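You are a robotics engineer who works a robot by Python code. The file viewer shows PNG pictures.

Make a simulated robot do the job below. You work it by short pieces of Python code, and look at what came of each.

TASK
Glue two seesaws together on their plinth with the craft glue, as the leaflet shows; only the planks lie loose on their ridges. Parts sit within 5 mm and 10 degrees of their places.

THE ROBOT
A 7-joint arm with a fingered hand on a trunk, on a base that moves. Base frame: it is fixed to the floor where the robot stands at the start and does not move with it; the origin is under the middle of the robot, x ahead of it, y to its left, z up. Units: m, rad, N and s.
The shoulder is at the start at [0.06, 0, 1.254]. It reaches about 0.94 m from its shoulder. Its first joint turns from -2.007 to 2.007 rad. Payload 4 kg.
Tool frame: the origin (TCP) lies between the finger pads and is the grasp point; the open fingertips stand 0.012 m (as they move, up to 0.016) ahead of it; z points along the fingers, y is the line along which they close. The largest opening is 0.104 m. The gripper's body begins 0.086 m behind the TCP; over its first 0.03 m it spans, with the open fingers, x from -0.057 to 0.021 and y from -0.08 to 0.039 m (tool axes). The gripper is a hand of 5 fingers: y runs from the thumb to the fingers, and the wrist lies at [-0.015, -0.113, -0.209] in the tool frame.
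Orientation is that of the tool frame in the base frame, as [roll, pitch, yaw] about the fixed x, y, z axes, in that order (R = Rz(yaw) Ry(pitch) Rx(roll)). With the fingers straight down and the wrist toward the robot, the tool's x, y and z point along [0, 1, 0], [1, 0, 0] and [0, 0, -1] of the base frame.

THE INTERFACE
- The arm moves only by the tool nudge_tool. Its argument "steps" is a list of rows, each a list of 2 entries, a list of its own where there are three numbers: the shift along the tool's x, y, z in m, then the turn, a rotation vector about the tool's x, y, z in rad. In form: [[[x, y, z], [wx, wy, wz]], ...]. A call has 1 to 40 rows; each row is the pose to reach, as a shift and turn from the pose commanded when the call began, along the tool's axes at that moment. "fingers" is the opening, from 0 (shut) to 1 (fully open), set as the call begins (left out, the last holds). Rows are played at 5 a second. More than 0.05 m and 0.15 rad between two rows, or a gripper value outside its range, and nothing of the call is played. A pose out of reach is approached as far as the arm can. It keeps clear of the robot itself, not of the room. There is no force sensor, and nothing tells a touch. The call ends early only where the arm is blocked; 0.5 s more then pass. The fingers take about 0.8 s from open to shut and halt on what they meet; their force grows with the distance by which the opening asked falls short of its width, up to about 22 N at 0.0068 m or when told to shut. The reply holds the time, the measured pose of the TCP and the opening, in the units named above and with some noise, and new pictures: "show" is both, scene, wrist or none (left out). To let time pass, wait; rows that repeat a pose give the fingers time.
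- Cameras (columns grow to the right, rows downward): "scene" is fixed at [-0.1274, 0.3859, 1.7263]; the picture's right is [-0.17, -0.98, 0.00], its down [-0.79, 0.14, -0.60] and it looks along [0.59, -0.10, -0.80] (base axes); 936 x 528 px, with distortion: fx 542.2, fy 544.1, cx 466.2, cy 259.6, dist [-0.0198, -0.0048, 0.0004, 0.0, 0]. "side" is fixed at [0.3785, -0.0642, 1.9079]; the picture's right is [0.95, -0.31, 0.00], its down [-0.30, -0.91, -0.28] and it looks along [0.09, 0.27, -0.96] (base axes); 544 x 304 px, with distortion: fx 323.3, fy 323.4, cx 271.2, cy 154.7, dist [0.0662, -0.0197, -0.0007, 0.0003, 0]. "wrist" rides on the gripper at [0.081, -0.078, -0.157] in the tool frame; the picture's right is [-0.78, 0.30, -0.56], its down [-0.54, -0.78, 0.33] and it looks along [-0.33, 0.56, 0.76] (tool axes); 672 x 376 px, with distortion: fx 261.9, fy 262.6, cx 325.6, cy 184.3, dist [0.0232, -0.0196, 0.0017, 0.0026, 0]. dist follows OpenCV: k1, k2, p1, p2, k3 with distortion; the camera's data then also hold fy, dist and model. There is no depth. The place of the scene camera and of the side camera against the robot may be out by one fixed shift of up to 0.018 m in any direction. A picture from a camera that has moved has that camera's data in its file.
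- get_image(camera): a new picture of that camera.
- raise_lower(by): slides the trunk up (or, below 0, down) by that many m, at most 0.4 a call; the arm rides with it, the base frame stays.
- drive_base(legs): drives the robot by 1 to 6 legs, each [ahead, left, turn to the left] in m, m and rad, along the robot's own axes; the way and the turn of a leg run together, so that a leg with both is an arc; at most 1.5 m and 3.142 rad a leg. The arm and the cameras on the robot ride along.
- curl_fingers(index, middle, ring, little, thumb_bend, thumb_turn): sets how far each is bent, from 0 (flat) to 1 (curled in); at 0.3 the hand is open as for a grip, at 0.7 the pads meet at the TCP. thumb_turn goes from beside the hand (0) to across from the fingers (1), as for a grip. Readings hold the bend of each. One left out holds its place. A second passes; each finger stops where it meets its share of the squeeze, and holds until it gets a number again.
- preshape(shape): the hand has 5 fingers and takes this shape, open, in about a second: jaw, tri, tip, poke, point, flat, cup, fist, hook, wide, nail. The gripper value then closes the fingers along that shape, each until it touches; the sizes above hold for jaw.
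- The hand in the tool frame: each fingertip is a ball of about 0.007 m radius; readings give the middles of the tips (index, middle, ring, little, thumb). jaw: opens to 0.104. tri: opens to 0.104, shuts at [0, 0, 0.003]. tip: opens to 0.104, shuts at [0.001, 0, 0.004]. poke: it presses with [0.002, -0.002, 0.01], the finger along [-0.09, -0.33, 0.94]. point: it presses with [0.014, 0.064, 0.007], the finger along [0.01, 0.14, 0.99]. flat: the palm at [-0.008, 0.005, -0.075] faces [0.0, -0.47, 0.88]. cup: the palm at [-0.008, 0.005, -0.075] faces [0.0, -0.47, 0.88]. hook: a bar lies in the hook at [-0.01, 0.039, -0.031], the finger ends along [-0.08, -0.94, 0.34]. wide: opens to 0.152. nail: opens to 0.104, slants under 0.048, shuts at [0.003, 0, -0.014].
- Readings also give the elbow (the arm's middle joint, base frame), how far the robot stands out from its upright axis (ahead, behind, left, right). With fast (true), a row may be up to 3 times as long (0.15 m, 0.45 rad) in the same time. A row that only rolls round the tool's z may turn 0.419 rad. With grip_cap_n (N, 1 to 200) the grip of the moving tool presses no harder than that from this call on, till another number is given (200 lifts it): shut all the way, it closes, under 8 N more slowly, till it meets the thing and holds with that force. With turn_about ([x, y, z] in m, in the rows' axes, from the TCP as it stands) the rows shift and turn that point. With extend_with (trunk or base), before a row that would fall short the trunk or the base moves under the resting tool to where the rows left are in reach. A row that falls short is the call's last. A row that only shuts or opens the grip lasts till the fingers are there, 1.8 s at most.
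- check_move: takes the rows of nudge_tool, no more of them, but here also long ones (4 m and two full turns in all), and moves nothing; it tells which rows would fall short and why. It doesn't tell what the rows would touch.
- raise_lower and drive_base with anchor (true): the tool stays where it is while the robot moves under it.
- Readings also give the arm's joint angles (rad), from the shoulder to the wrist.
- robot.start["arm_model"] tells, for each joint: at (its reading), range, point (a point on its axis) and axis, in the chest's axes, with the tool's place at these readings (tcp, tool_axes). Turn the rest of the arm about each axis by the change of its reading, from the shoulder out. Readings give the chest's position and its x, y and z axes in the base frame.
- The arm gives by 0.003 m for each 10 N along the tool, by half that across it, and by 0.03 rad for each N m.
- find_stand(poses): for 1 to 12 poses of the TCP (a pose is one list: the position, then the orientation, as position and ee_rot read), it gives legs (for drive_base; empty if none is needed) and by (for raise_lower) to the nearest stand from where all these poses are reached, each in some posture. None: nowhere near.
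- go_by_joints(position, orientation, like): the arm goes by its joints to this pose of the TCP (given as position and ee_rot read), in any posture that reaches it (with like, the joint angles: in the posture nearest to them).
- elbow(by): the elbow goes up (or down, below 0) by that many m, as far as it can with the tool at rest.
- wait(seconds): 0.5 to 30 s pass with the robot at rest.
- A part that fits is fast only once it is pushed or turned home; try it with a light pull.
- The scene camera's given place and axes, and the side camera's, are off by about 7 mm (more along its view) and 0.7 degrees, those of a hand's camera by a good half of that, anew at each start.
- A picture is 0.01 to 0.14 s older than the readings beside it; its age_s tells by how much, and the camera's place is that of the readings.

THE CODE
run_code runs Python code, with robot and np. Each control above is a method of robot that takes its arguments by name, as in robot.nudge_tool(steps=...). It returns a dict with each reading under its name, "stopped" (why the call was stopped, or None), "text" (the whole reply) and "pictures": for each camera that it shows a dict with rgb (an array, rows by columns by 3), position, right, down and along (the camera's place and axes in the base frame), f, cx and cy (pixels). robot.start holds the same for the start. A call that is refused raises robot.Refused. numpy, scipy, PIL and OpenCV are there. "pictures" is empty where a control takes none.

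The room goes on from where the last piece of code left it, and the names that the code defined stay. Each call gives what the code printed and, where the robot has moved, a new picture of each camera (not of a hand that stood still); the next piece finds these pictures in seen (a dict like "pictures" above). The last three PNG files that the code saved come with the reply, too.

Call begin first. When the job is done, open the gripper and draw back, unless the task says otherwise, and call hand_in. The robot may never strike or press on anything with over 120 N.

Request:
begin()

```text
The code runs in /workdir/runs/start0.
clock: 0.0
position: [0.474, -0.044, 1.0806]
ee_rot: [-3.14, 0.0, 1.572]
gripper_width: 0.1036
shape: jaw
bend: [0.3, 0.3, 0.3, 0.3, 0.3, 0.97]
fingertips: [[0.0055, 0.0581, 0.0029], [-0.0112, 0.0587, 0.0044], [-0.0282, 0.0593, -0.0002], [-0.0425, 0.0575, -0.0193], [0.0009, -0.0587, 0.0019]]
joint angles: [-0.141, 0.358, -0.377, 2.234, -1.264, -0.243, 1.161]
elbow: [0.1813, 0.0172, 1.5821]
trunk travel left (down, up): [-0.834, 0.156]
robot x, y, heading: [0.0002, 0.0016, -0.002]
stands out: [0.55, 0.276, 0.276, 0.276]
chest position: [0.0009, 0.001, 1.2544]
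chest axes: [[1.0, 0.0, -0.0011], [0.0, 1.0, -0.0006], [0.0011, 0.0006, 1.0]]
at 0 s; pictures: scene, wrist, side
```

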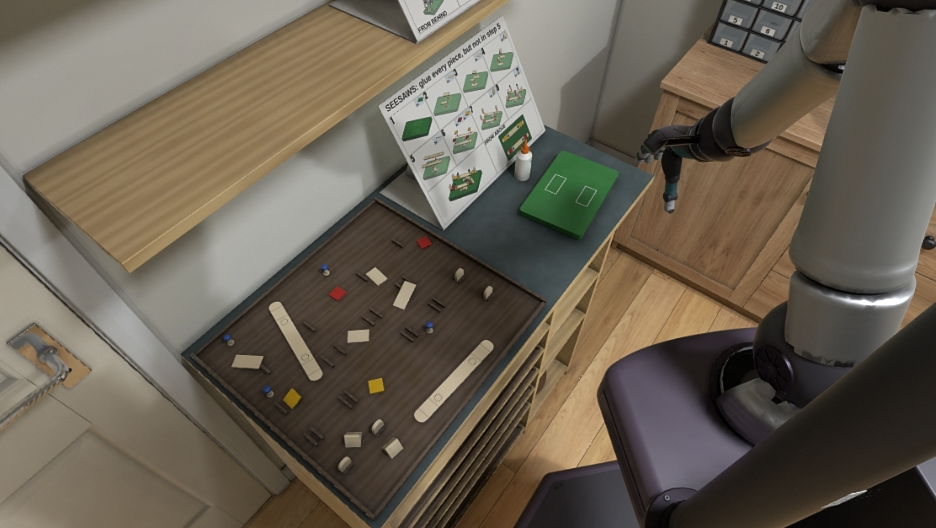

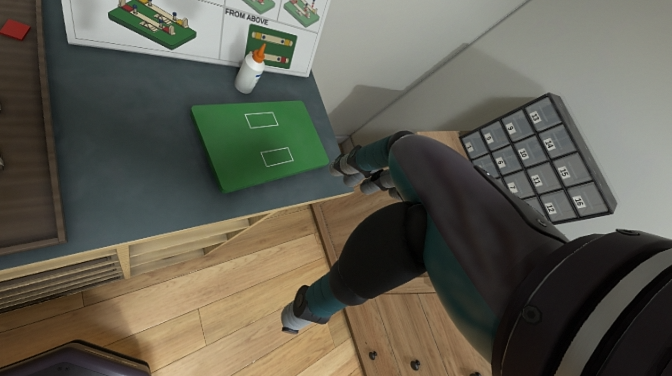

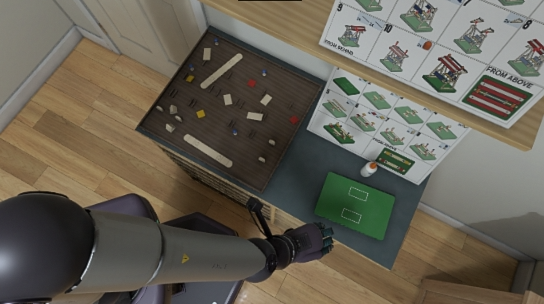

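```python
import cv2, os, json
from PIL import Image
print(os.getcwd())
st=robot.start
print(st.keys())
for k,v in st.items():
    if k not in('pictures','text'): print(k,v)
for k,p in st['pictures'].items():
    print(k,{a:(b if a!='rgb' else b.shape) for a,b in p.items()})
def crop(p,x0,y0,x1,y1,s,name):
    im=p['rgb'] if isinstance(p,dict) else p
    c=np.ascontiguousarray(im[y0:y1,x0:x1])
    c=cv2.resize(c,None,fx=s,fy=s,interpolation=cv2.INTER_CUBIC)
    Image.fromarray(c).save(name)
P=st['pictures']
crop(P['scene'],370,0,640,250,4,'a.png')
crop(P['scene'],180,190,560,528,3,'b.png')
crop(P['side'],290,0,544,200,5,'c.png')
```

```text
/workdir/runs/start0
dict_keys(['stopped', 'text', 'clock', 'position', 'ee_rot', 'gripper_width', 'shape', 'bend', 'fingertips', 'joint angles', 'elbow', 'trunk travel left (down, up)', 'robot x, y, heading', 'stands out', 'chest position', 'chest axes', 'pictures', 'arm_model'])
stopped None
clock 0.0
position [0.474, -0.044, 1.0806]
ee_rot [-3.14, 0.0, 1.572]
gripper_width 0.1036
shape jaw
bend [0.3, 0.3, 0.3, 0.3, 0.3, 0.97]
fingertips [[0.0055, 0.0581, 0.0029], [-0.0112, 0.0587, 0.0044], [-0.0282, 0.0593, -0.0002], [-0.0425, 0.0575, -0.0193], [0.0009, -0.0587, 0.0019]]
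joint angles [-0.141, 0.358, -0.377, 2.234, -1.264, -0.243, 1.161]
elbow [0.1813, 0.0172, 1.5821]
trunk travel left (down, up) [-0.834, 0.156]
robot x, y, heading [0.0002, 0.0016, -0.002]
stands out [0.55, 0.276, 0.276, 0.276]
chest position [0.0009, 0.001, 1.2544]
chest axes [[1.0, 0.0, -0.0011], [0.0, 1.0, -0.0006], [0.0011, 0.0006, 1.0]]
arm_model {'at': [-0.14085, 0.35762, -0.37647, 2.23315, -1.26292, -0.24312, 1.16082], 'range': [[-1.95477, 1.95477], [-0.31416, 2.70526], [-2.56563, 2.56563], [0.03491, 2.6529], [-2.86234, 2.86234], [-2.00713, 2.00713], [-3.00197, 3.00197]], 'point': [[0.0587, -0.0007, -0.0998], [0.0586, -0.0007, 0.0002], [0.0949, 0.0044, 0.0986], [0.1796, 0.0163, 0.3282], [0.2365, -0.0084, 0.235], [0.3576, -0.0609, 0.0369], [0.3998, -0.0608, -0.019]], 'axis': [[0.0011, 0.0006, -1.0], [-0.1403, 0.9901, 0.0004], [0.3455, 0.0486, 0.9371], [0.2107, 0.9691, -0.1279], [0.5085, -0.2204, -0.8323], [-0.7318, 0.3988, -0.5527], [0.6028, 0.0003, -0.7979]], 'slides': [False, False, False, False, False, False, False], 'tcp': [0.4713, -0.0458, -0.1722], 'tool_axes': [[-0.0001, 1.0, 0.0004], [1.0, 0.0001, 0.0013], [0.0013, 0.0004, -1.0]]}
scene {'position': array([-0.1274,  0.3859,  1.7263]), 'right': array([-0.1726, -0.985 ,  0.    ]), 'down': array([-0.7858,  0.1377, -0.603 ]), 'along': array([ 0.5939, -0.1041, -0.7977]), 'f': 542.2, 'cx': 466.2, 'cy': 259.6, 'fy': 544.1, 'dist': array([-0.0198, -0.0048,  0.0004,  0.    ,  0.    ]), 'model': 'radial', 'age_s': 0.093, 'rgb': (528, 936, 3)}
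wrist {'position': array([0.3963, 0.0362, 1.2385]), 'right': array([ 0.2965, -0.7759,  0.5568]), 'down': array([-0.777 , -0.535 , -0.3318]), 'along': array([ 0.5553, -0.3342, -0.7615]), 'f': 261.9, 'cx': 325.6, 'cy': 184.3, 'fy': 262.6, 'dist': array([ 0.0232, -0.0196,  0.0017,  0.0026,  0.    ]), 'model': 'radial', 'age_s': 0.107, 'rgb': (376, 672, 3)}
side {'position': array([ 0.3785, -0.0642,  1.9079]), 'right': array([ 0.9491, -0.3149,  0.    ]), 'down': array([-0.3022, -0.9106, -0.2819]), 'along': array([ 0.0888,  0.2676, -0.9594]), 'f': 323.3, 'cx': 271.2, 'cy': 154.7, 'fy': 323.4, 'dist': array([ 0.0662, -0.0197, -0.0007,  0.0003,  0.    ]), 'model': 'radial', 'age_s': 0.126, 'rgb': (304, 544, 3)}
at 0 s; pictures: a.png, b.png, c.png
```

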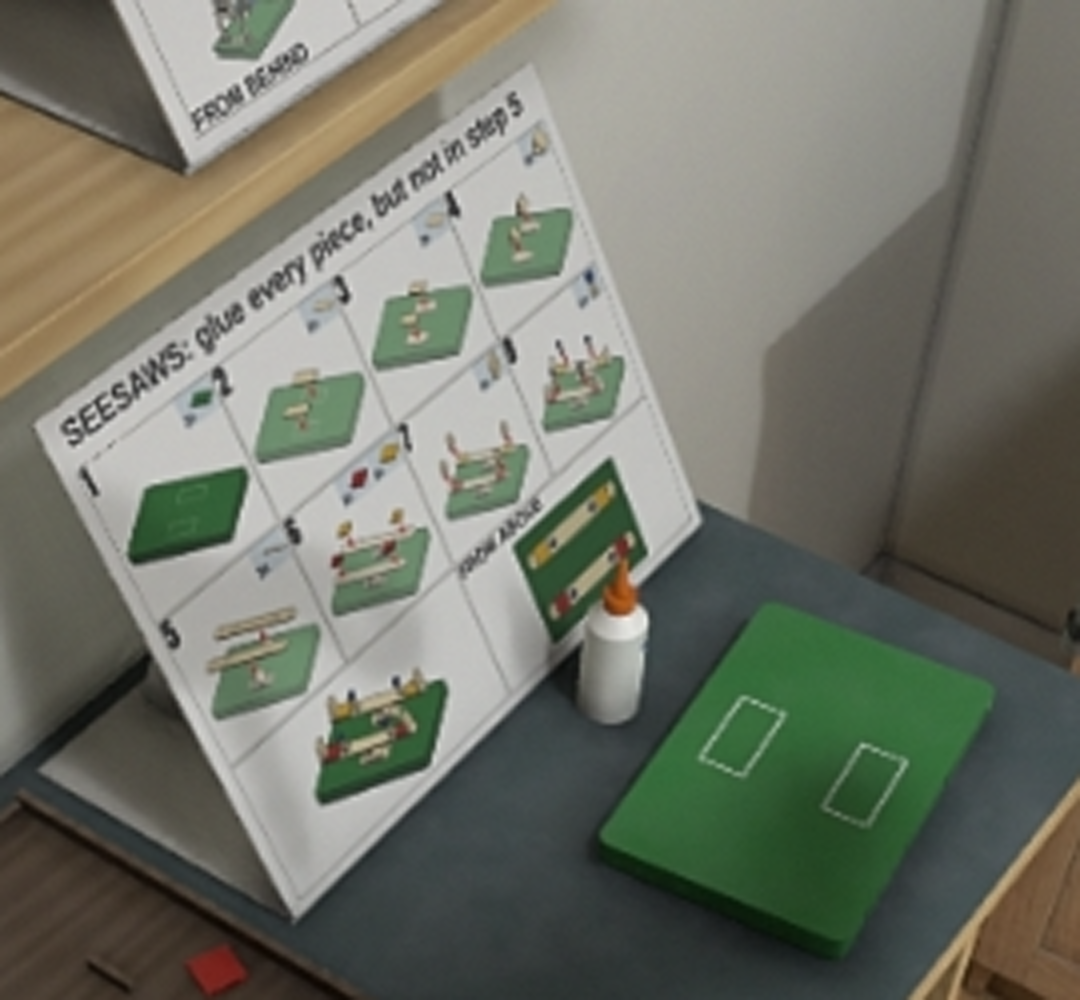

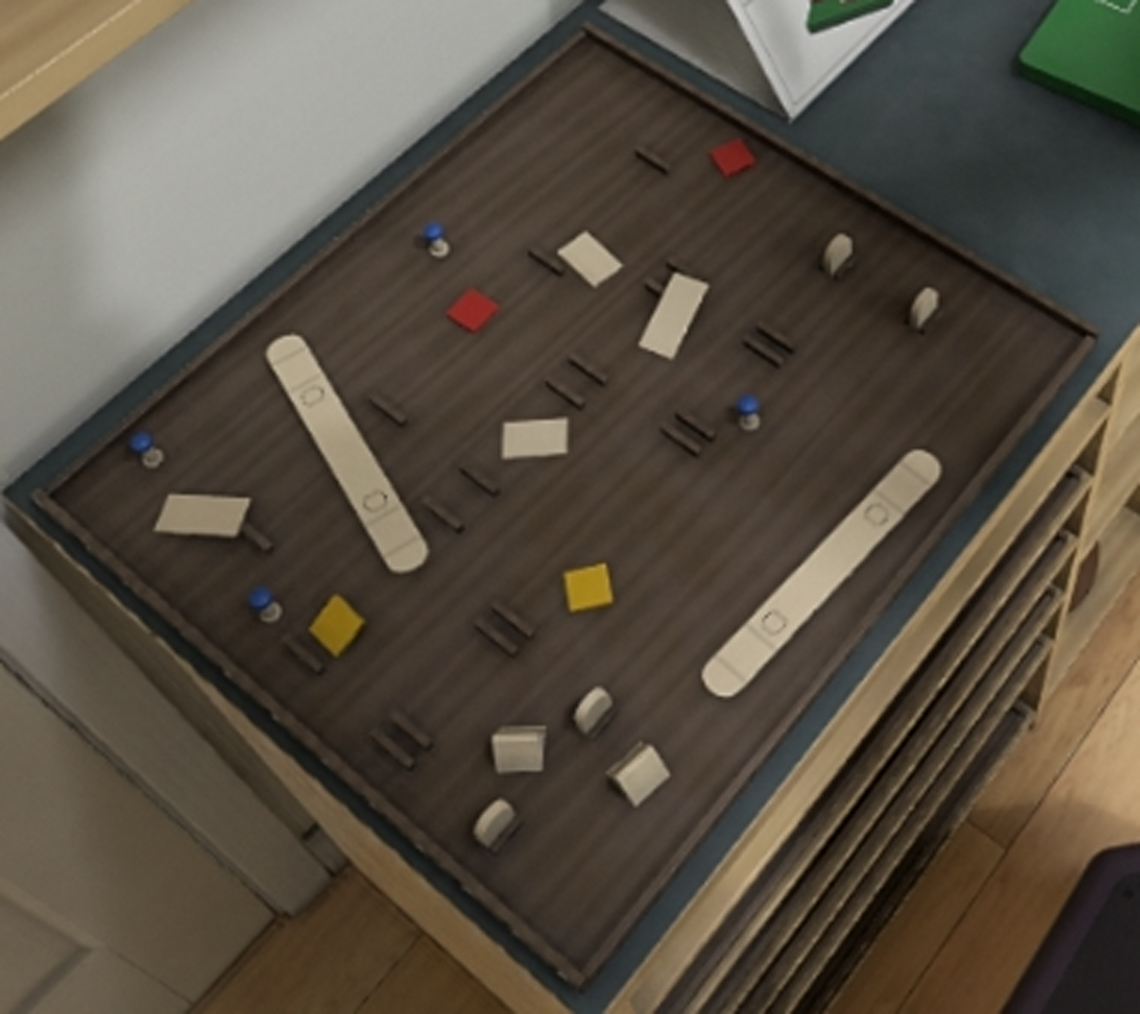

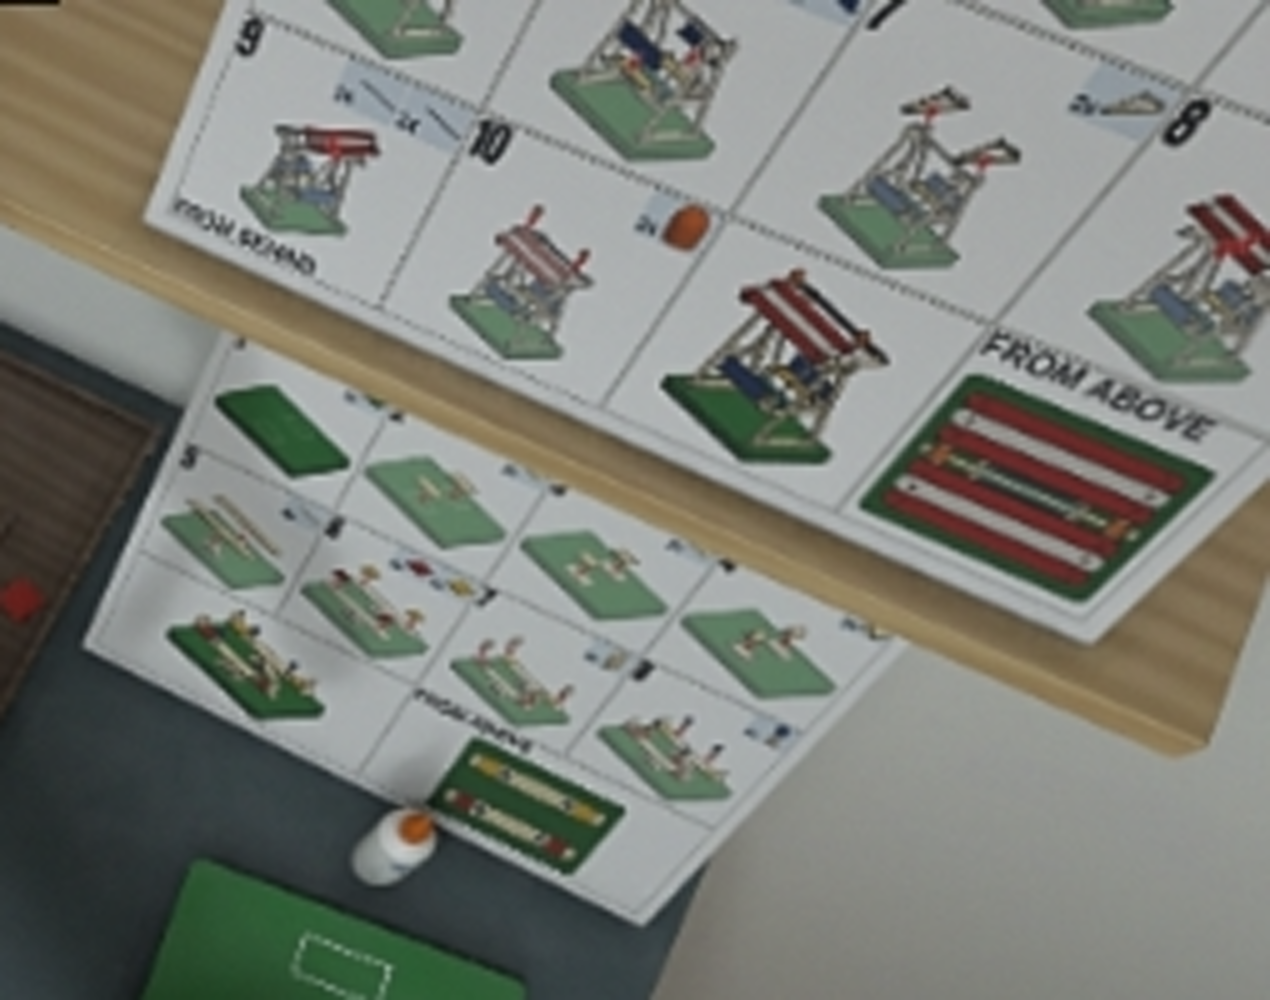

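```python
lib = r'''
import numpy as np, cv2, pickle, time
from PIL import Image
from scipy.spatial.transform import Rotation as Rot
from scipy.optimize import least_squares
np.set_printoptions(precision=4,suppress=True,linewidth=160)
def Kof(p): return np.array([[p['f'],0,p['cx']],[0,p.get('fy',p['f']),p['cy']],[0,0,1.]])
def Rof(p): return np.array([p['right'],p['down'],p['along']],float).T
def ray(p,uv):
    uv=np.array(uv,float).reshape(-1,1,2)
    n=cv2.undistortPointsIter(uv,Kof(p),np.array(p['dist'],float),None,None,(3,50,1e-10)).reshape(-1,2)
    d=np.c_[n,np.ones(len(n))]@Rof(p).T
    d/=np.linalg.norm(d,axis=1)[:,None]
    return d[0] if len(d)==1 else d
def onz(p,uv,z):
    d=np.atleast_2d(ray(p,uv)); o=np.array(p['position'])
    X=o+d*((z-o[2])/d[:,2])[:,None]
    return X[0] if len(X)==1 else X
def proj(p,X):
    X=np.atleast_2d(np.array(X,float))
    c=(X-np.array(p['position']))@Rof(p)
    x=c[:,0]/c[:,2]; y=c[:,1]/c[:,2]
    k1,k2,p1,p2,k3=p['dist']; r2=x*x+y*y
    g=1+k1*r2+k2*r2*r2+k3*r2**3
    xd=x*g+2*p1*x*y+p2*(r2+2*x*x); yd=y*g+p1*(r2+2*y*y)+2*p2*x*y
    uv=np.c_[p['f']*xd+p['cx'],p.get('fy',p['f'])*yd+p['cy']]
    return uv[0] if len(uv)==1 else uv
def tri(obs):
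    A=np.zeros((3,3));b=np.zeros(3)
    for p,uv in obs:
        d=ray(p,uv);M=np.eye(3)-np.outer(d,d);A+=M;b+=M@np.array(p['position'])
    X=np.linalg.solve(A,b)
    res=[np.linalg.norm(np.cross(X-p['position'],ray(p,uv))) for p,uv in obs]
    return X,np.array(res)
def crop(p,x0,y0,x1,y1,s,name=None):
    im=p['rgb'] if isinstance(p,dict) else p
    c=np.ascontiguousarray(im[max(0,y0):y1,max(0,x0):x1])
    c=cv2.resize(c,None,fx=s,fy=s,interpolation=cv2.INTER_CUBIC)
    if name: Image.fromarray(c).save(name)
    return c
def save(im,name): Image.fromarray(im).save(name)
'''
open('lib.py','w').write(lib)
exec(lib)
P0=robot.start['pictures']
S,D,W=P0['scene'],P0['side'],P0['wrist']
pts={'tray_nearright':((545,301),(263,192)),'tray_farright':((376,200),(323,86)),'tray_farleft':((192,355),(207,33)),'tray_nearleft':((374,518),(141,127)),
'leaf_bl':((443.5,229),(307,129.5)),'leaf_br':((545,130),(418.5,184.5)),'leaf_tr':((503,16),(471,127)),
'gluetip':((526,139.5),(376,163.5)),'plinth_fl':((519.5,210),(329,171.5)),'red':((423.5,242.5),(294,120)),'yel':((376,386),(200.5,114)),
'upleaf_bl':((417,43),(319,43)),'bench_nr':((655,178),(391,270))}
for k,(a,b) in pts.items():
    print(k,*tri([(S,a),(D,b)]))
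```

```text
tray_nearright [0.4149 0.1274 0.8208] [0.0058 0.0058]
tray_farright [0.7505 0.438  0.8155] [0.0048 0.0048]
tray_farleft [0.4019 0.7915 0.831 ] [0.0118 0.0118]
tray_nearleft [0.0754 0.4886 0.8206] [0.0071 0.0071]
leaf_bl [0.6362 0.2963 0.8152] [0.0074 0.0074]
leaf_br [ 0.927  -0.0112  0.8098] [0.0064 0.0064]
leaf_tr [1.0037 0.0876 1.0768] [0.0186 0.0186]
gluetip [0.778  0.0858 0.9177] [0.0061 0.0061]
plinth_fl [0.6513 0.1232 0.8285] [0.0066 0.0066]
red [0.6032 0.3445 0.8189] [0.0073 0.0073]
yel [0.2886 0.4683 0.8286] [0.0071 0.0071]
upleaf_bl [0.6226 0.3288 1.2734] [0.001 0.001]
bench_nr [ 0.7281 -0.236   0.7944] [0.0054 0.0054]
at 0 s; pictures: none, as the robot has not moved
```

```python
lib2 = r'''
TH=np.radians(43.2)
BU=np.array([np.sin(TH),-np.cos(TH),0]); BV=np.array([np.cos(TH),np.sin(TH),0]); BZ=np.array([0,0,1.])
RB=np.array([BU,BV,BZ]).T
def B(u,v=None,z=None):
    if v is None: return np.array(u,float)@RB.T
    return RB@np.array([u,v,z],float)
def toB(X): return np.array(X,float)@RB
def Rrpy(e): return Rot.from_euler('xyz',e).as_matrix()
def rpy(R): return Rot.from_matrix(R).as_euler('xyz')
def Rv(v): return Rot.from_rotvec(v).as_matrix()
def rv(R): return Rot.from_matrix(R).as_rotvec()
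def Rdown(psi):
    # tool z down, tool y at heading psi (deg) in the base frame
    a=np.radians(psi); y=np.array([np.cos(a),np.sin(a),0]); z=np.array([0,0,-1.]); return np.array([np.cross(y,z),y,z]).T
AM=robot.start['arm_model']
def fk(q,chest=None,axes=None):
    pts=[np.array(p,float) for p in AM['point']]; ax=[np.array(a,float)/np.linalg.norm(a) for a in AM['axis']]
    T=np.eye(4); out=[]
    for i in range(7):
        out.append(T[:3,:3]@pts[i]+T[:3,3])
        R=Rv(ax[i]*(q[i]-AM['at'][i])); Ti=np.eye(4); Ti[:3,:3]=R; Ti[:3,3]=pts[i]-R@pts[i]
        T=T@Ti
    tcp=T[:3,:3]@np.array(AM['tcp'])+T[:3,3]; Rt=T[:3,:3]@np.array(AM['tool_axes']).T
    out=np.array(out+[tcp])
    if chest is not None:
        A=np.array(axes).T; out=out@A.T+np.array(chest); Rt=A@Rt
    return out,Rt
'''
open('lib2.py','w').write(lib2); exec(lib2)
r=robot.start
print(fk(r['joint angles'],r['chest position'],r['chest axes']))
p=np.array(r['position']);R=Rrpy(r['ee_rot'])
print('cam in tool',R.T@(W['position']-p)); print(R.T@Rof(W))
# shelf
for k,uv in {'shelf_fl_top':(128,267),'shelf_bl_top':(24,177),'shelf_f':(330,113),'shelf_f2':(500,3)}.items():
    print(k,toB(onz(S,uv,1.27)))
for uv in [(290,62),(400,106),(531,148)]:
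    print(toB(onz(D,uv,1.27)))
for k,(a,b) in pts.items():
    print(k,toB(tri([(S,a),(D,b)])[0]))
print([m for m in dir(robot) if not m.startswith('_')])
```

```text
(array([[ 0.0595,  0.0002,  1.1545],
       [ 0.0595,  0.0003,  1.2545],
       [ 0.0959,  0.0055,  1.3529],
       [ 0.181 ,  0.0175,  1.5823],
       [ 0.2377, -0.0073,  1.489 ],
       [ 0.3583, -0.0599,  1.2907],
       [ 0.4003, -0.0599,  1.2347],
       [ 0.4714, -0.0451,  1.0813]]), array([[-0.0003,  1.    , -0.0013],
       [ 1.    ,  0.0003, -0.0008],
       [-0.0008, -0.0013, -1.    ]]))
cam in tool [ 0.0803 -0.0779 -0.1578]
[[-0.7763 -0.5341 -0.3349]
 [ 0.2947 -0.7771  0.5561]
 [-0.5573  0.333   0.7606]]
shelf_fl_top [-0.314   0.6574  1.27  ]
shelf_bl_top [-0.3143  0.8834  1.27  ]
shelf_f [-0.0063  0.6692  1.27  ]
shelf_f2 [0.365  0.6514 1.27  ]
[0.1509 0.6063 1.27  ]
[0.406 0.622 1.27 ]
[0.6673 0.6565 1.27  ]
tray_nearright [0.1911 0.3897 0.8208]
tray_farright [0.1945 0.8469 0.8155]
tray_farleft [-0.3019  0.8348  0.831 ]
tray_nearleft [-0.3046  0.3894  0.8206]
leaf_bl [0.2196 0.6666 0.8152]
leaf_br [0.6427 0.6681 0.8098]
leaf_tr [0.6232 0.7916 1.0768]
gluetip [0.4701 0.6259 0.9177]
plinth_fl [0.3561 0.5591 0.8285]
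red [0.1618 0.6755 0.8189]
yel [-0.1438  0.531   0.8286]
upleaf_bl [0.1866 0.679  1.2734]
bench_nr [0.6704 0.3692 0.7944]
['Refused', 'start']
at 0 s; pictures: none, as the robot has not moved
```

```python
lib3 = r'''
LOG=[]
class St: pass
cur=St()
def upd(r):
    if 'position' in r:
        cur.r=r; cur.p=np.array(r['position'],float); cur.R=Rrpy(r['ee_rot']); cur.q=np.array(r['joint angles']); cur.w=r['gripper_width']; cur.t=r['clock']
        LOG.append({k:v for k,v in r.items() if k not in('pictures','text')})
    if r.get('stopped'): print('STOPPED:',r['stopped'])
    return r
def rows_to(way,p0=None,R0=None,dl=0.04,da=0.13):
    p0=cur.p if p0 is None else p0; R0=cur.R if R0 is None else R0
    rows=[]; pa,Ra=p0,R0
    for w in way:
        pb=np.array(w[0],float); Rb=Ra if w[1] is None else w[1]
        l=w[2] if len(w)>2 else dl
        dv=rv(Ra.T@Rb); n=max(1,int(np.ceil(max(np.linalg.norm(pb-pa)/l,np.linalg.norm(dv)/da)-1e-9)))
        for i in range(1,n+1):
            s=i/n; p=pa+(pb-pa)*s; R=Ra@Rv(dv*s)
            rows.append([(R0.T@(p-p0)).tolist(),rv(R0.T@R).tolist()])
        pa,Ra=pb,Rb
    return rows
def state():
    r=cur.r
    print('t %.1f'%cur.t,'tcpB',toB(cur.p),'rpy',np.round(np.degrees(r['ee_rot']),1),'w',cur.w,'q',np.round(cur.q,2),'elbowB',np.round(toB(r['elbow']),3),'chest z',r['chest position'][2])
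def path(way,dl=0.04,da=0.13,**kw):
    rows=rows_to(way,dl=dl,da=da)
    assert len(rows)<=40,len(rows)
    r=upd(robot.nudge_tool(steps=rows,**kw))
    e=np.linalg.norm(cur.p-np.array(way[-1][0]))
    if e>0.005: print('off by',e, r['text'][:300])
    return r
def go(p,R=None,**kw): return path([(p,R)],**kw)
def chk(p,R):
    r=robot.check_move(steps=[[(cur.R.T@(np.array(p)-cur.p)).tolist(),rv(cur.R.T@R).tolist()]])
    return r['text']
PICS=[]
def snap(cam='wrist',name=None):
    r=upd(robot.get_image(camera=cam)); p=dict(r['pictures'][cam]); p['cam']=cam
    p['tp']=cur.p.copy(); p['tR']=cur.R.copy(); p['id']=len(PICS); p['rd']={k:v for k,v in r.items() if k not in('pictures','text')}
    PICS.append(p)
    if name: save(p['rgb'],name)
    return p
CT=np.array([0.081,-0.078,-0.157]); CR=np.array([[-0.7763,-0.5341,-0.3349],[0.2947,-0.7771,0.5561],[-0.5573,0.333,0.7606]])
CR=Rot.from_matrix(CR).as_matrix()
def cam_at(p,R):
    c=dict(robot.start['pictures']['wrist']); c['position']=p+R@CT; M=R@CR; c['right'],c['down'],c['along']=M.T; return c
def ik(p,R,q0,chest=None,axes=None,it=60):
    chest=cur.r['chest position'] if chest is None else chest; axes=cur.r['chest axes'] if axes is None else axes
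    q=np.array(q0,float); lo,hi=np.array(AM['range']).T
    for k in range(it):
        P,Rt=fk(q,chest,axes); e=np.r_[p-P[-1],0.3*rv(R@Rt.T)]
        if np.linalg.norm(e)<2e-4: break
        J=np.zeros((6,7))
        for i in range(7):
            d=q.copy(); d[i]+=1e-4; P2,R2=fk(d,chest,axes); J[:,i]=np.r_[P2[-1]-P[-1],0.3*rv(R2@Rt.T)]/1e-4
        dq=J.T@np.linalg.solve(J@J.T+1e-4*np.eye(6),e); m=np.abs(dq).max()
        if m>0.25: dq*=0.25/m
        q=np.clip(q+dq,lo,hi)
    P,Rt=fk(q,chest,axes)
    return q,np.linalg.norm(np.r_[p-P[-1],0.3*rv(R@Rt.T)]),P
'''
open('lib3.py','w').write(lib3); exec(lib3)
upd(robot.start); state()
for psi in (45,60,75):
    R=Rdown(psi); R=R@Rv([-0.25,0,0])
    p=B(0.47,0.53,1.02)
    c=cam_at(p,R)
    print(psi,toB(c['position']),toB(c['along']),proj(c,B([[0.22,0.667,0.812],[0.643,0.668,0.812],[0.22,0.79,1.077],[0.643,0.79,1.077]])).round())
    q,e,Pj=ik(p,R,cur.q); print(q,e,toB(Pj[[3,5,6]]))
    print(chk(p,R))
```

```text
t 0.0 tcpB [0.3565 0.3154 1.0806] rpy [-179.9    0.    90.1] w 0.1036 q [-0.14  0.36 -0.38  2.23 -1.26 -0.24  1.16] elbowB [0.112 0.144 1.582] chest z 1.2544
45 [0.3926 0.4131 1.1528] [ 0.3119  0.7372 -0.5994] [[  95.  118.]
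 [ 341.  267.]
 [ 217. -106.]
 [ 465.  139.]]
[ 0.0232  1.0501 -0.2774  1.2965 -1.5946 -0.8715  1.1091] 6.095217906092752e-05 [[0.2535 0.26   1.4286]
 [0.49   0.3688 1.1947]
 [0.4882 0.4235 1.1509]]
every row is in reach
fingertips at the last pose, as now bent (base frame): [[0.743, 0.063, 1.033], [0.756, 0.052, 1.032], [0.767, 0.039, 1.036], [0.773, 0.024, 1.054], [0.667, -0.021, 1.005]]
60 [0.4255 0.3971 1.1528] [ 0.1105  0.7928 -0.5994] [[157. 117.]
 [351. 302.]
 [289. -50.]
 [499. 185.]]
[ 0.0849  1.1382 -0.2527  1.0961 -1.7958 -1.0827  1.1253] 5.650682545637613e-05 [[0.2769 0.2559 1.4012]
 [0.531  0.3795 1.1947]
 [0.5152 0.4318 1.1509]]
every row is in reach
fingertips at the last pose, as now bent (base frame): [[0.73, 0.071, 1.033], [0.745, 0.064, 1.032], [0.76, 0.054, 1.036], [0.769, 0.041, 1.054], [0.678, -0.03, 1.005]]
75 [0.4615 0.3901 1.1528] [-0.0985  0.7944 -0.5994] [[208. 126.]
 [355. 342.]
 [344.  -0.]
 [536. 239.]]
[ 0.133   1.2547 -0.2188  0.838  -1.9635 -1.3052  1.1354] 0.00014285115329426155 [[0.2984 0.2538 1.3633]
 [0.5678 0.4004 1.1947]
 [0.539  0.4468 1.1509]]
every row is in reach
fingertips at the last pose, as now bent (base frame): [[0.716, 0.075, 1.033], [0.733, 0.072, 1.032], [0.749, 0.067, 1.036], [0.761, 0.056, 1.054], [0.692, -0.036, 1.005]]
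at 0 s; pictures: scene, wrist, side
```

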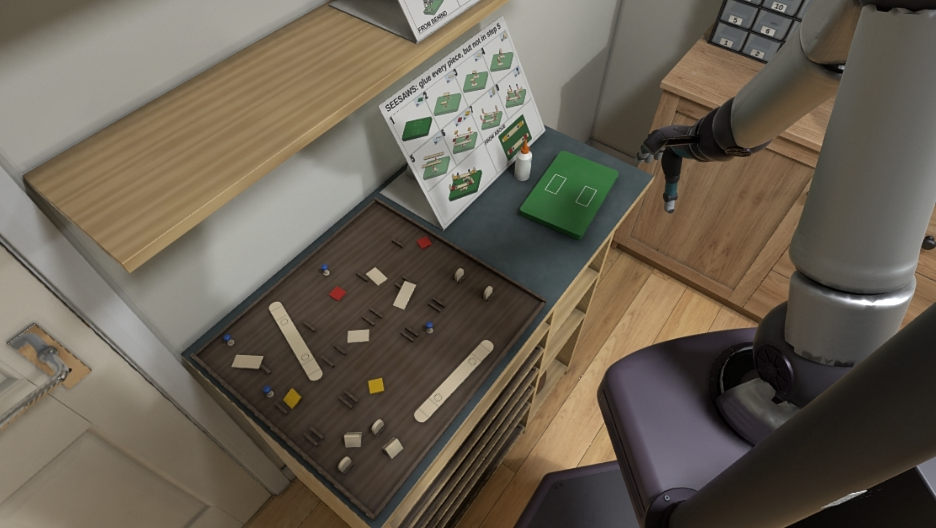

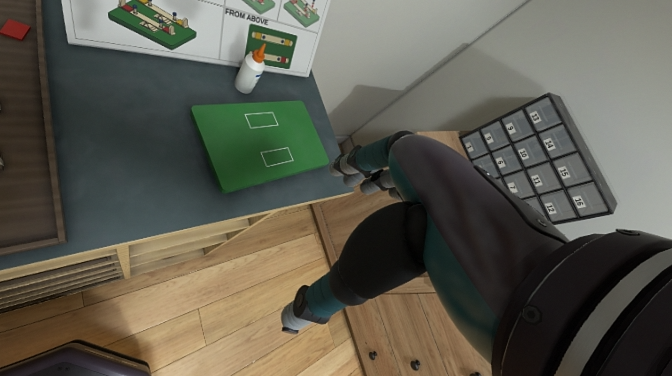

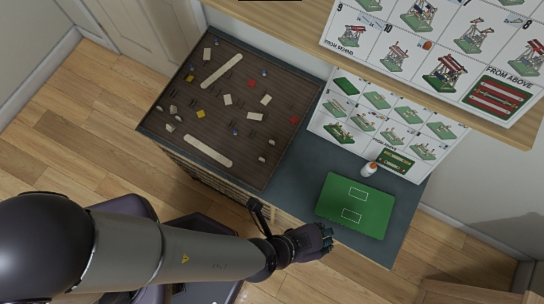

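```python
R=Rdown(45)@Rv([-0.45,0,0])
r=go(B(0.47,0.60,1.0),R,dl=0.03); state()
p=snap(); crop(p,0,0,672,376,2,'a.png')
```

```text
t 3.5 tcpB [0.4697 0.5996 1.0026] rpy [154.4   0.1 134.9] w 0.1036 q [ 0.01  1.19 -0.24  1.16 -1.34 -0.91  0.96] elbowB [0.265 0.278 1.384] chest z 1.2534
at 4 s; pictures: scene, wrist, side, a.png
```

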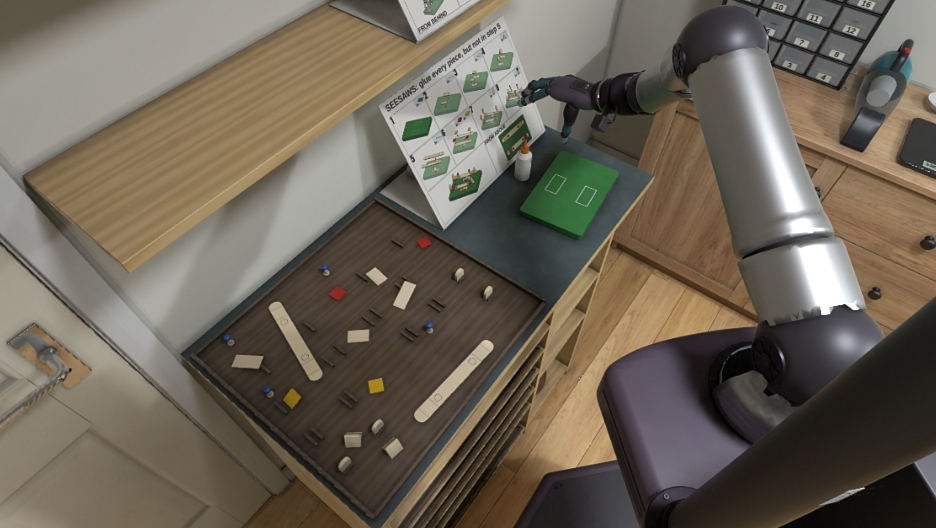

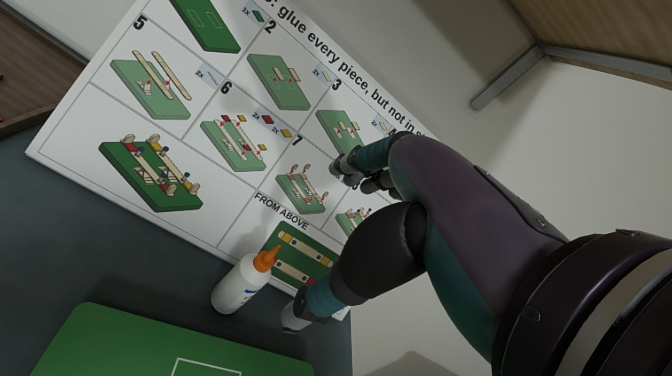

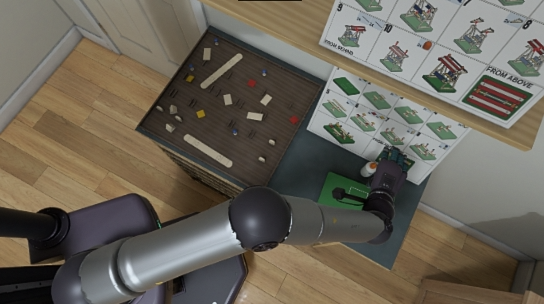

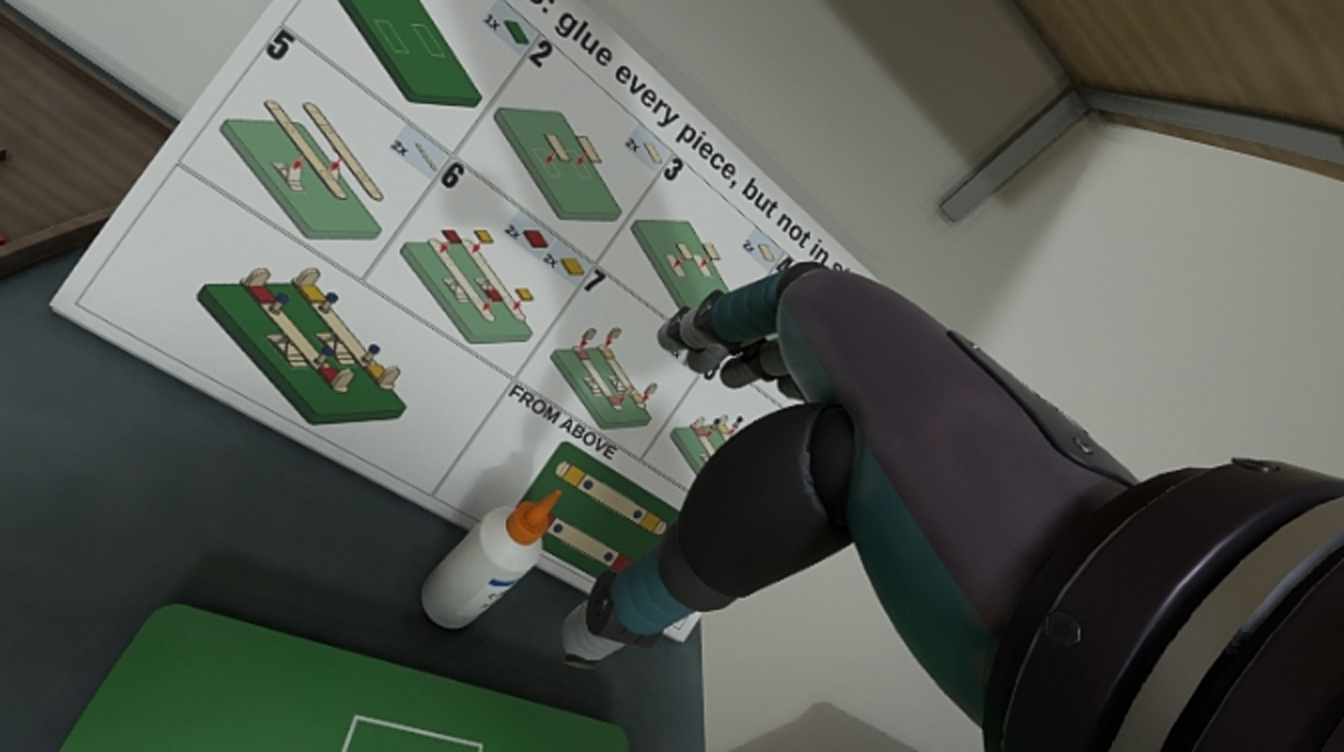

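```python
L=[]
for i in range(8):
    p=snap(); L.append(np.r_[cur.p,rv(Rdown(45).T@cur.R),p['position'],cur.t])
L=np.array(L); print(L); print(L.std(0)*1000)
print(cur.r['text'])
for p in PICS[-3:]:
    print(p['tR'].T@(p['position']-p['tp']), rv(CR.T@p['tR'].T@Rof(p)))
```

```text
[[ 0.7586  0.0681  1.0026 -0.4466 -0.0015  0.0019  0.6045  0.0279  1.1104  3.5   ]
 [ 0.7586  0.0681  1.0026 -0.4466 -0.0015  0.0019  0.6045  0.0279  1.1104  3.5   ]
 [ 0.7586  0.0681  1.0026 -0.4466 -0.0015  0.0019  0.6045  0.0279  1.1104  3.5   ]
 [ 0.7586  0.0681  1.0026 -0.4466 -0.0015  0.0019  0.6045  0.0279  1.1104  3.5   ]
 [ 0.7586  0.0681  1.0026 -0.4466 -0.0015  0.0019  0.6045  0.0279  1.1104  3.5   ]
 [ 0.7586  0.0681  1.0026 -0.4466 -0.0015  0.0019  0.6045  0.0279  1.1104  3.5   ]
 [ 0.7586  0.0681  1.0026 -0.4466 -0.0015  0.0019  0.6045  0.0279  1.1104  3.5   ]
 [ 0.7586  0.0681  1.0026 -0.4466 -0.0015  0.0019  0.6045  0.0279  1.1104  3.5   ]]
[0. 0. 0. 0. 0. 0. 0. 0. 0. 0.]
clock: 3.5
position: [0.7586, 0.0681, 1.0026]
ee_rot: [2.695, 0.001, 2.354]
gripper_width: 0.1036
shape: jaw
bend: [0.3, 0.3, 0.3, 0.3, 0.3, 0.97]
fingertips: [[0.0055, 0.0581, 0.0029], [-0.0112, 0.0587, 0.0044], [-0.0282, 0.0593, -0.0002], [-0.0425, 0.0575, -0.0193], [0.0009, -0.0587, 0.0019]]
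joint angles: [0.007, 1.194, -0.236, 1.159, -1.339, -0.908, 0.963]
elbow: [0.3842, -0.0032, 1.3841]
joints allow a turn about the tool's z of: [3.142, -1.047]
trunk travel left (down, up): [-0.834, 0.156]
robot x, y, heading: [0.0002, 0.0016, -0.002]
stands out: [0.83, 0.276, 0.276, 0.276]
chest position: [0.0014, 0.0013, 1.2534]
chest axes: [[1.0, 0.0, -0.0023], [0.0, 1.0, -0.0006], [0.0023, 0.0006, 1.0]]
[ 0.0801 -0.0775 -0.1567] [ 0.0001 -0.0017 -0.0007]
[ 0.0801 -0.0775 -0.1567] [ 0.0001 -0.0017 -0.0007]
[ 0.0801 -0.0775 -0.1567] [ 0.0001 -0.0017 -0.0007]
at 4 s; pictures: none, as the robot has not moved
```

```python
L=[]
for i in range(8):
    upd(robot.wait(seconds=0.5)); p=snap(); L.append(np.r_[cur.p,rv(Rdown(45).T@cur.R),p['position'],rv(CR.T@Rdown(45).T@Rof(p)),fk(cur.q,cur.r['chest position'],cur.r['chest axes'])[0][-1]])
    print(cur.q,cur.r['chest position'],cur.r['robot x, y, heading'],cur.w)
L=np.array(L); print(L); print(L.std(0)*1000)
ims=np.array([p['rgb'].astype(float) for p in PICS[-8:]]); print(ims.std(0).mean())
```

```text
[ 0.007  1.194 -0.237  1.159 -1.339 -0.908  0.963] [0.0015, 0.0013, 1.2534] [0.0002, 0.0016, -0.002] 0.1036
[ 0.007  1.194 -0.237  1.159 -1.339 -0.908  0.963] [0.0015, 0.0013, 1.2534] [0.0002, 0.0016, -0.002] 0.1036
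[ 0.007  1.194 -0.237  1.159 -1.339 -0.908  0.963] [0.0015, 0.0013, 1.2534] [0.0002, 0.0016, -0.002] 0.1036
[ 0.007  1.194 -0.237  1.159 -1.339 -0.908  0.963] [0.0015, 0.0013, 1.2534] [0.0002, 0.0016, -0.002] 0.1036
[ 0.007  1.194 -0.237  1.159 -1.339 -0.908  0.963] [0.0015, 0.0013, 1.2534] [0.0002, 0.0016, -0.002] 0.1036
[ 0.007  1.194 -0.237  1.159 -1.339 -0.908  0.963] [0.0015, 0.0013, 1.2534] [0.0002, 0.0016, -0.002] 0.1036
[ 0.007  1.194 -0.237  1.159 -1.339 -0.908  0.963] [0.0015, 0.0013, 1.2534] [0.0002, 0.0016, -0.002] 0.1036
[ 0.007  1.194 -0.237  1.159 -1.339 -0.908  0.963] [0.0015, 0.0013, 1.2534] [0.0002, 0.0016, -0.002] 0.1036
[[ 0.7586  0.068   1.0027 -0.4446 -0.0027  0.0027  0.6045  0.0278  1.1104  0.3452  0.2386  0.1492  0.7559  0.0676  1.0033]
 [ 0.7586  0.068   1.0027 -0.4446 -0.0027  0.0027  0.6045  0.0278  1.1104  0.3452  0.2386  0.1492  0.7559  0.0676  1.0033]
 [ 0.7586  0.0681  1.0026 -0.4446 -0.0027  0.0027  0.6045  0.0279  1.1104  0.3452  0.2386  0.1492  0.7559  0.0676  1.0033]
 [ 0.7586  0.0681  1.0026 -0.4446 -0.0027  0.0027  0.6045  0.0279  1.1104  0.3452  0.2386  0.1493  0.7559  0.0676  1.0033]
 [ 0.7586  0.068   1.0026 -0.4446 -0.0027  0.0027  0.6045  0.0279  1.1104  0.3452  0.2386  0.1493  0.7559  0.0676  1.0033]
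 [ 0.7586  0.068   1.0026 -0.4446 -0.0027  0.0027  0.6045  0.0279  1.1104  0.3452  0.2386  0.1492  0.7559  0.0676  1.0033]
 [ 0.7586  0.068   1.0026 -0.4446 -0.0027  0.0027  0.6045  0.0279  1.1104  0.3452  0.2386  0.1492  0.7559  0.0676  1.0033]
 [ 0.7586  0.068   1.0026 -0.4446 -0.0027  0.0027  0.6045  0.0279  1.1104  0.3452  0.2386  0.1493  0.7559  0.0676  1.0033]]
[0.     0.0433 0.0433 0.     0.     0.     0.     0.0433 0.     0.0221 0.0221 0.015  0.     0.     0.    ]
3.8652619141299818
at 8 s; pictures: scene, wrist, side
```

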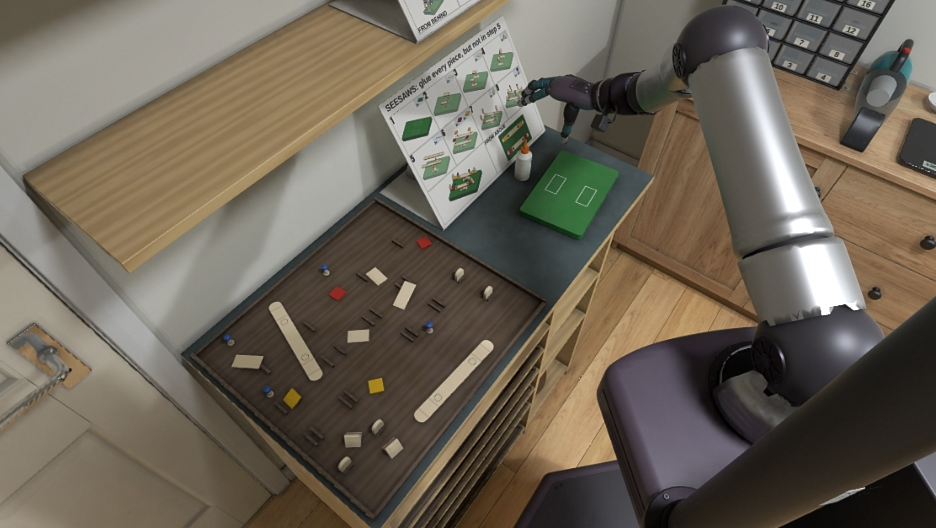

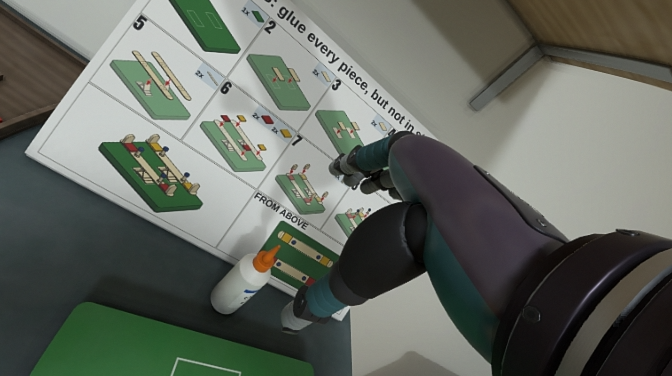

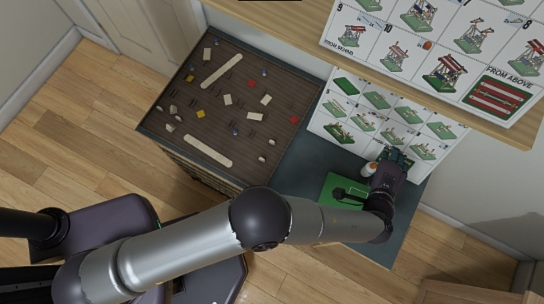

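```python
upd(robot.preshape(shape='fist'))
views=[(0.58,0.60,1.0,30,-0.45),(0.58,0.62,1.04,15,-0.6),(0.45,0.63,1.05,25,-0.7),(0.36,0.60,0.97,45,-0.5),(0.33,0.55,0.95,70,-0.2),(0.48,0.50,0.95,45,0.0),(0.52,0.46,0.95,10,0.1),(0.5,0.45,0.97,-30,0.0)]
q=cur.q
for u,v,z,psi,t in views:
    R=Rdown(psi)@Rv([t,0,0]); q,e,Pj=ik(B(u,v,z),R,q); print(np.round(q,2),round(e,4),toB(Pj[[3,5]]).round(2).tolist(), chk(B(u,v,z),R).split('\n')[0])
```

```text
[ 0.08  1.34 -0.29  0.86 -1.32 -0.74  1.2 ] 0.0 [[0.29, 0.27, 1.33], [0.55, 0.41, 1.14]] every row is in reach
[ 0.03  1.21 -0.17  1.07 -0.77 -0.56  0.73] 0.0 [[0.27, 0.28, 1.38], [0.49, 0.43, 1.15]] every row is in reach
[-0.09  1.08 -0.15  1.44 -0.59 -0.85  0.46] 0.0 [[0.23, 0.29, 1.42], [0.4, 0.41, 1.14]] every row is in reach
[-0.1   1.14 -0.16  1.48 -1.01 -0.92  0.58] 0.0 [[0.23, 0.3, 1.4], [0.38, 0.4, 1.1]] every row is in reach
[-0.17  1.14 -0.3   1.37 -1.63 -1.01  0.86] 0.0 [[0.22, 0.31, 1.4], [0.41, 0.42, 1.13]] every row is in reach
[-0.1   1.2  -0.49  1.19 -1.7  -0.88  1.3 ] 0.0 [[0.24, 0.3, 1.38], [0.5, 0.39, 1.16]] every row is in reach
[-0.19  1.18 -0.62  1.3  -1.69 -0.61  1.84] 0.0 [[0.21, 0.32, 1.39], [0.48, 0.37, 1.17]] every row is in reach
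[-0.53  1.19 -0.86  1.51 -1.81 -0.32  2.76] 0.0 [[0.11, 0.36, 1.38], [0.4, 0.4, 1.18]] every row is in reach
at 9 s; pictures: scene, wrist, side
```

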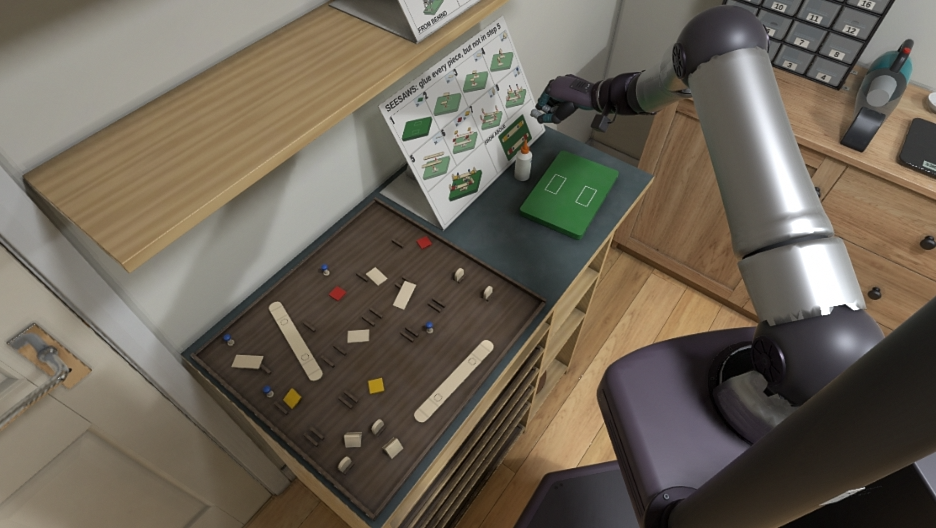

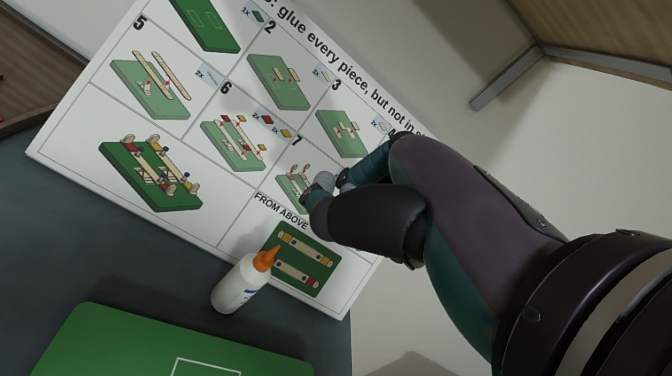

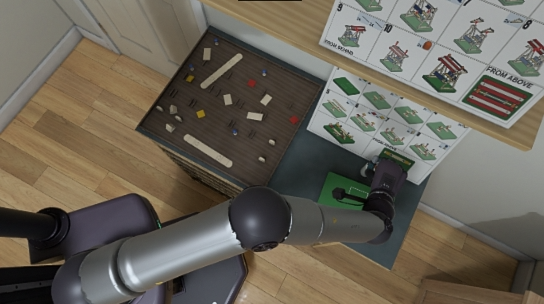

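```python
def snapn(n=3,cam='wrist'):
    ps=[]
    upd(robot.wait(seconds=0.5))
    for i in range(n):
        ps.append(snap(cam))
        if i<n-1: PICS.pop()
    p=ps[-1]
    p['rgb']=np.clip(np.mean([q['rgb'].astype(float) for q in ps],0)+0.5,0,255).astype(np.uint8)
    p['same']=bool((ps[0]['rgb']==ps[1]['rgb']).all()) if n>1 else None
    return p
CAL=[snapn()]
print(CAL[0]['same'])
for u,v,z,psi,t in views:
    R=Rdown(psi)@Rv([t,0,0]); go(B(u,v,z),R,dl=0.03); state(); CAL.append(snapn())
def sheet(ims,cols,name):
    ims=[i['rgb'] if isinstance(i,dict) else i for i in ims]
    h=max(i.shape[0] for i in ims); w=max(i.shape[1] for i in ims); rows=-(-len(ims)//cols)
    o=np.zeros((rows*h,cols*w,3),np.uint8)
    for k,i in enumerate(ims): o[k//cols*h:k//cols*h+i.shape[0],k%cols*w:k%cols*w+i.shape[1]]=i
    save(o,name)
sheet(CAL[1:5],2,'a.png'); sheet(CAL[5:9],2,'b.png')
```

```text
False
t 11.1 tcpB [0.5819 0.5988 0.9996] rpy [153.6  -0.5 120.4] w 0.096 q [ 0.09  1.33 -0.28  0.87 -1.31 -0.76  1.18] elbowB [0.292 0.271 1.336] chest z 1.2534
t 12.9 tcpB [0.5792 0.6199 1.0408] rpy [145.8   0.3 104.5] w 0.096 q [ 0.01  1.21 -0.19  1.1  -0.74 -0.57  0.72] elbowB [0.268 0.28  1.378] chest z 1.2534
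t 14.8 tcpB [0.4489 0.6294 1.0497] rpy [140.1   0.1 115.3] w 0.096 q [-0.1   1.07 -0.16  1.45 -0.59 -0.86  0.46] elbowB [0.229 0.287 1.42 ] chest z 1.2534
t 16.8 tcpB [0.3599 0.6003 0.968 ] rpy [151.1  -0.1 134.9] w 0.096 q [-0.12  1.15 -0.19  1.49 -0.99 -0.94  0.58] elbowB [0.231 0.3   1.398] chest z 1.2539
t 18.8 tcpB [0.3289 0.5499 0.9504] rpy [168.7   0.3 160.1] w 0.096 q [-0.2   1.14 -0.35  1.38 -1.59 -1.04  0.85] elbowB [0.21  0.317 1.401] chest z 1.2538
t 20.9 tcpB [0.4827 0.5011 0.9479] rpy [180.   -0.5 135.2] w 0.096 q [-0.11  1.22 -0.53  1.18 -1.66 -0.92  1.3 ] elbowB [0.237 0.307 1.372] chest z 1.2544
t 23.1 tcpB [0.5179 0.4601 0.9509] rpy [-174.5    0.3   99.5] w 0.096 q [-0.22  1.18 -0.66  1.32 -1.63 -0.62  1.82] elbowB [0.207 0.321 1.386] chest z 1.2544
t 26.0 tcpB [0.4994 0.4492 0.969 ] rpy [-179.6   -0.3   60.2] w 0.096 q [-0.54  1.21 -0.89  1.52 -1.74 -0.35  2.71] elbowB [0.11  0.363 1.38 ] chest z 1.2543
at 26 s; pictures: scene, wrist, side, a.png, b.png
```

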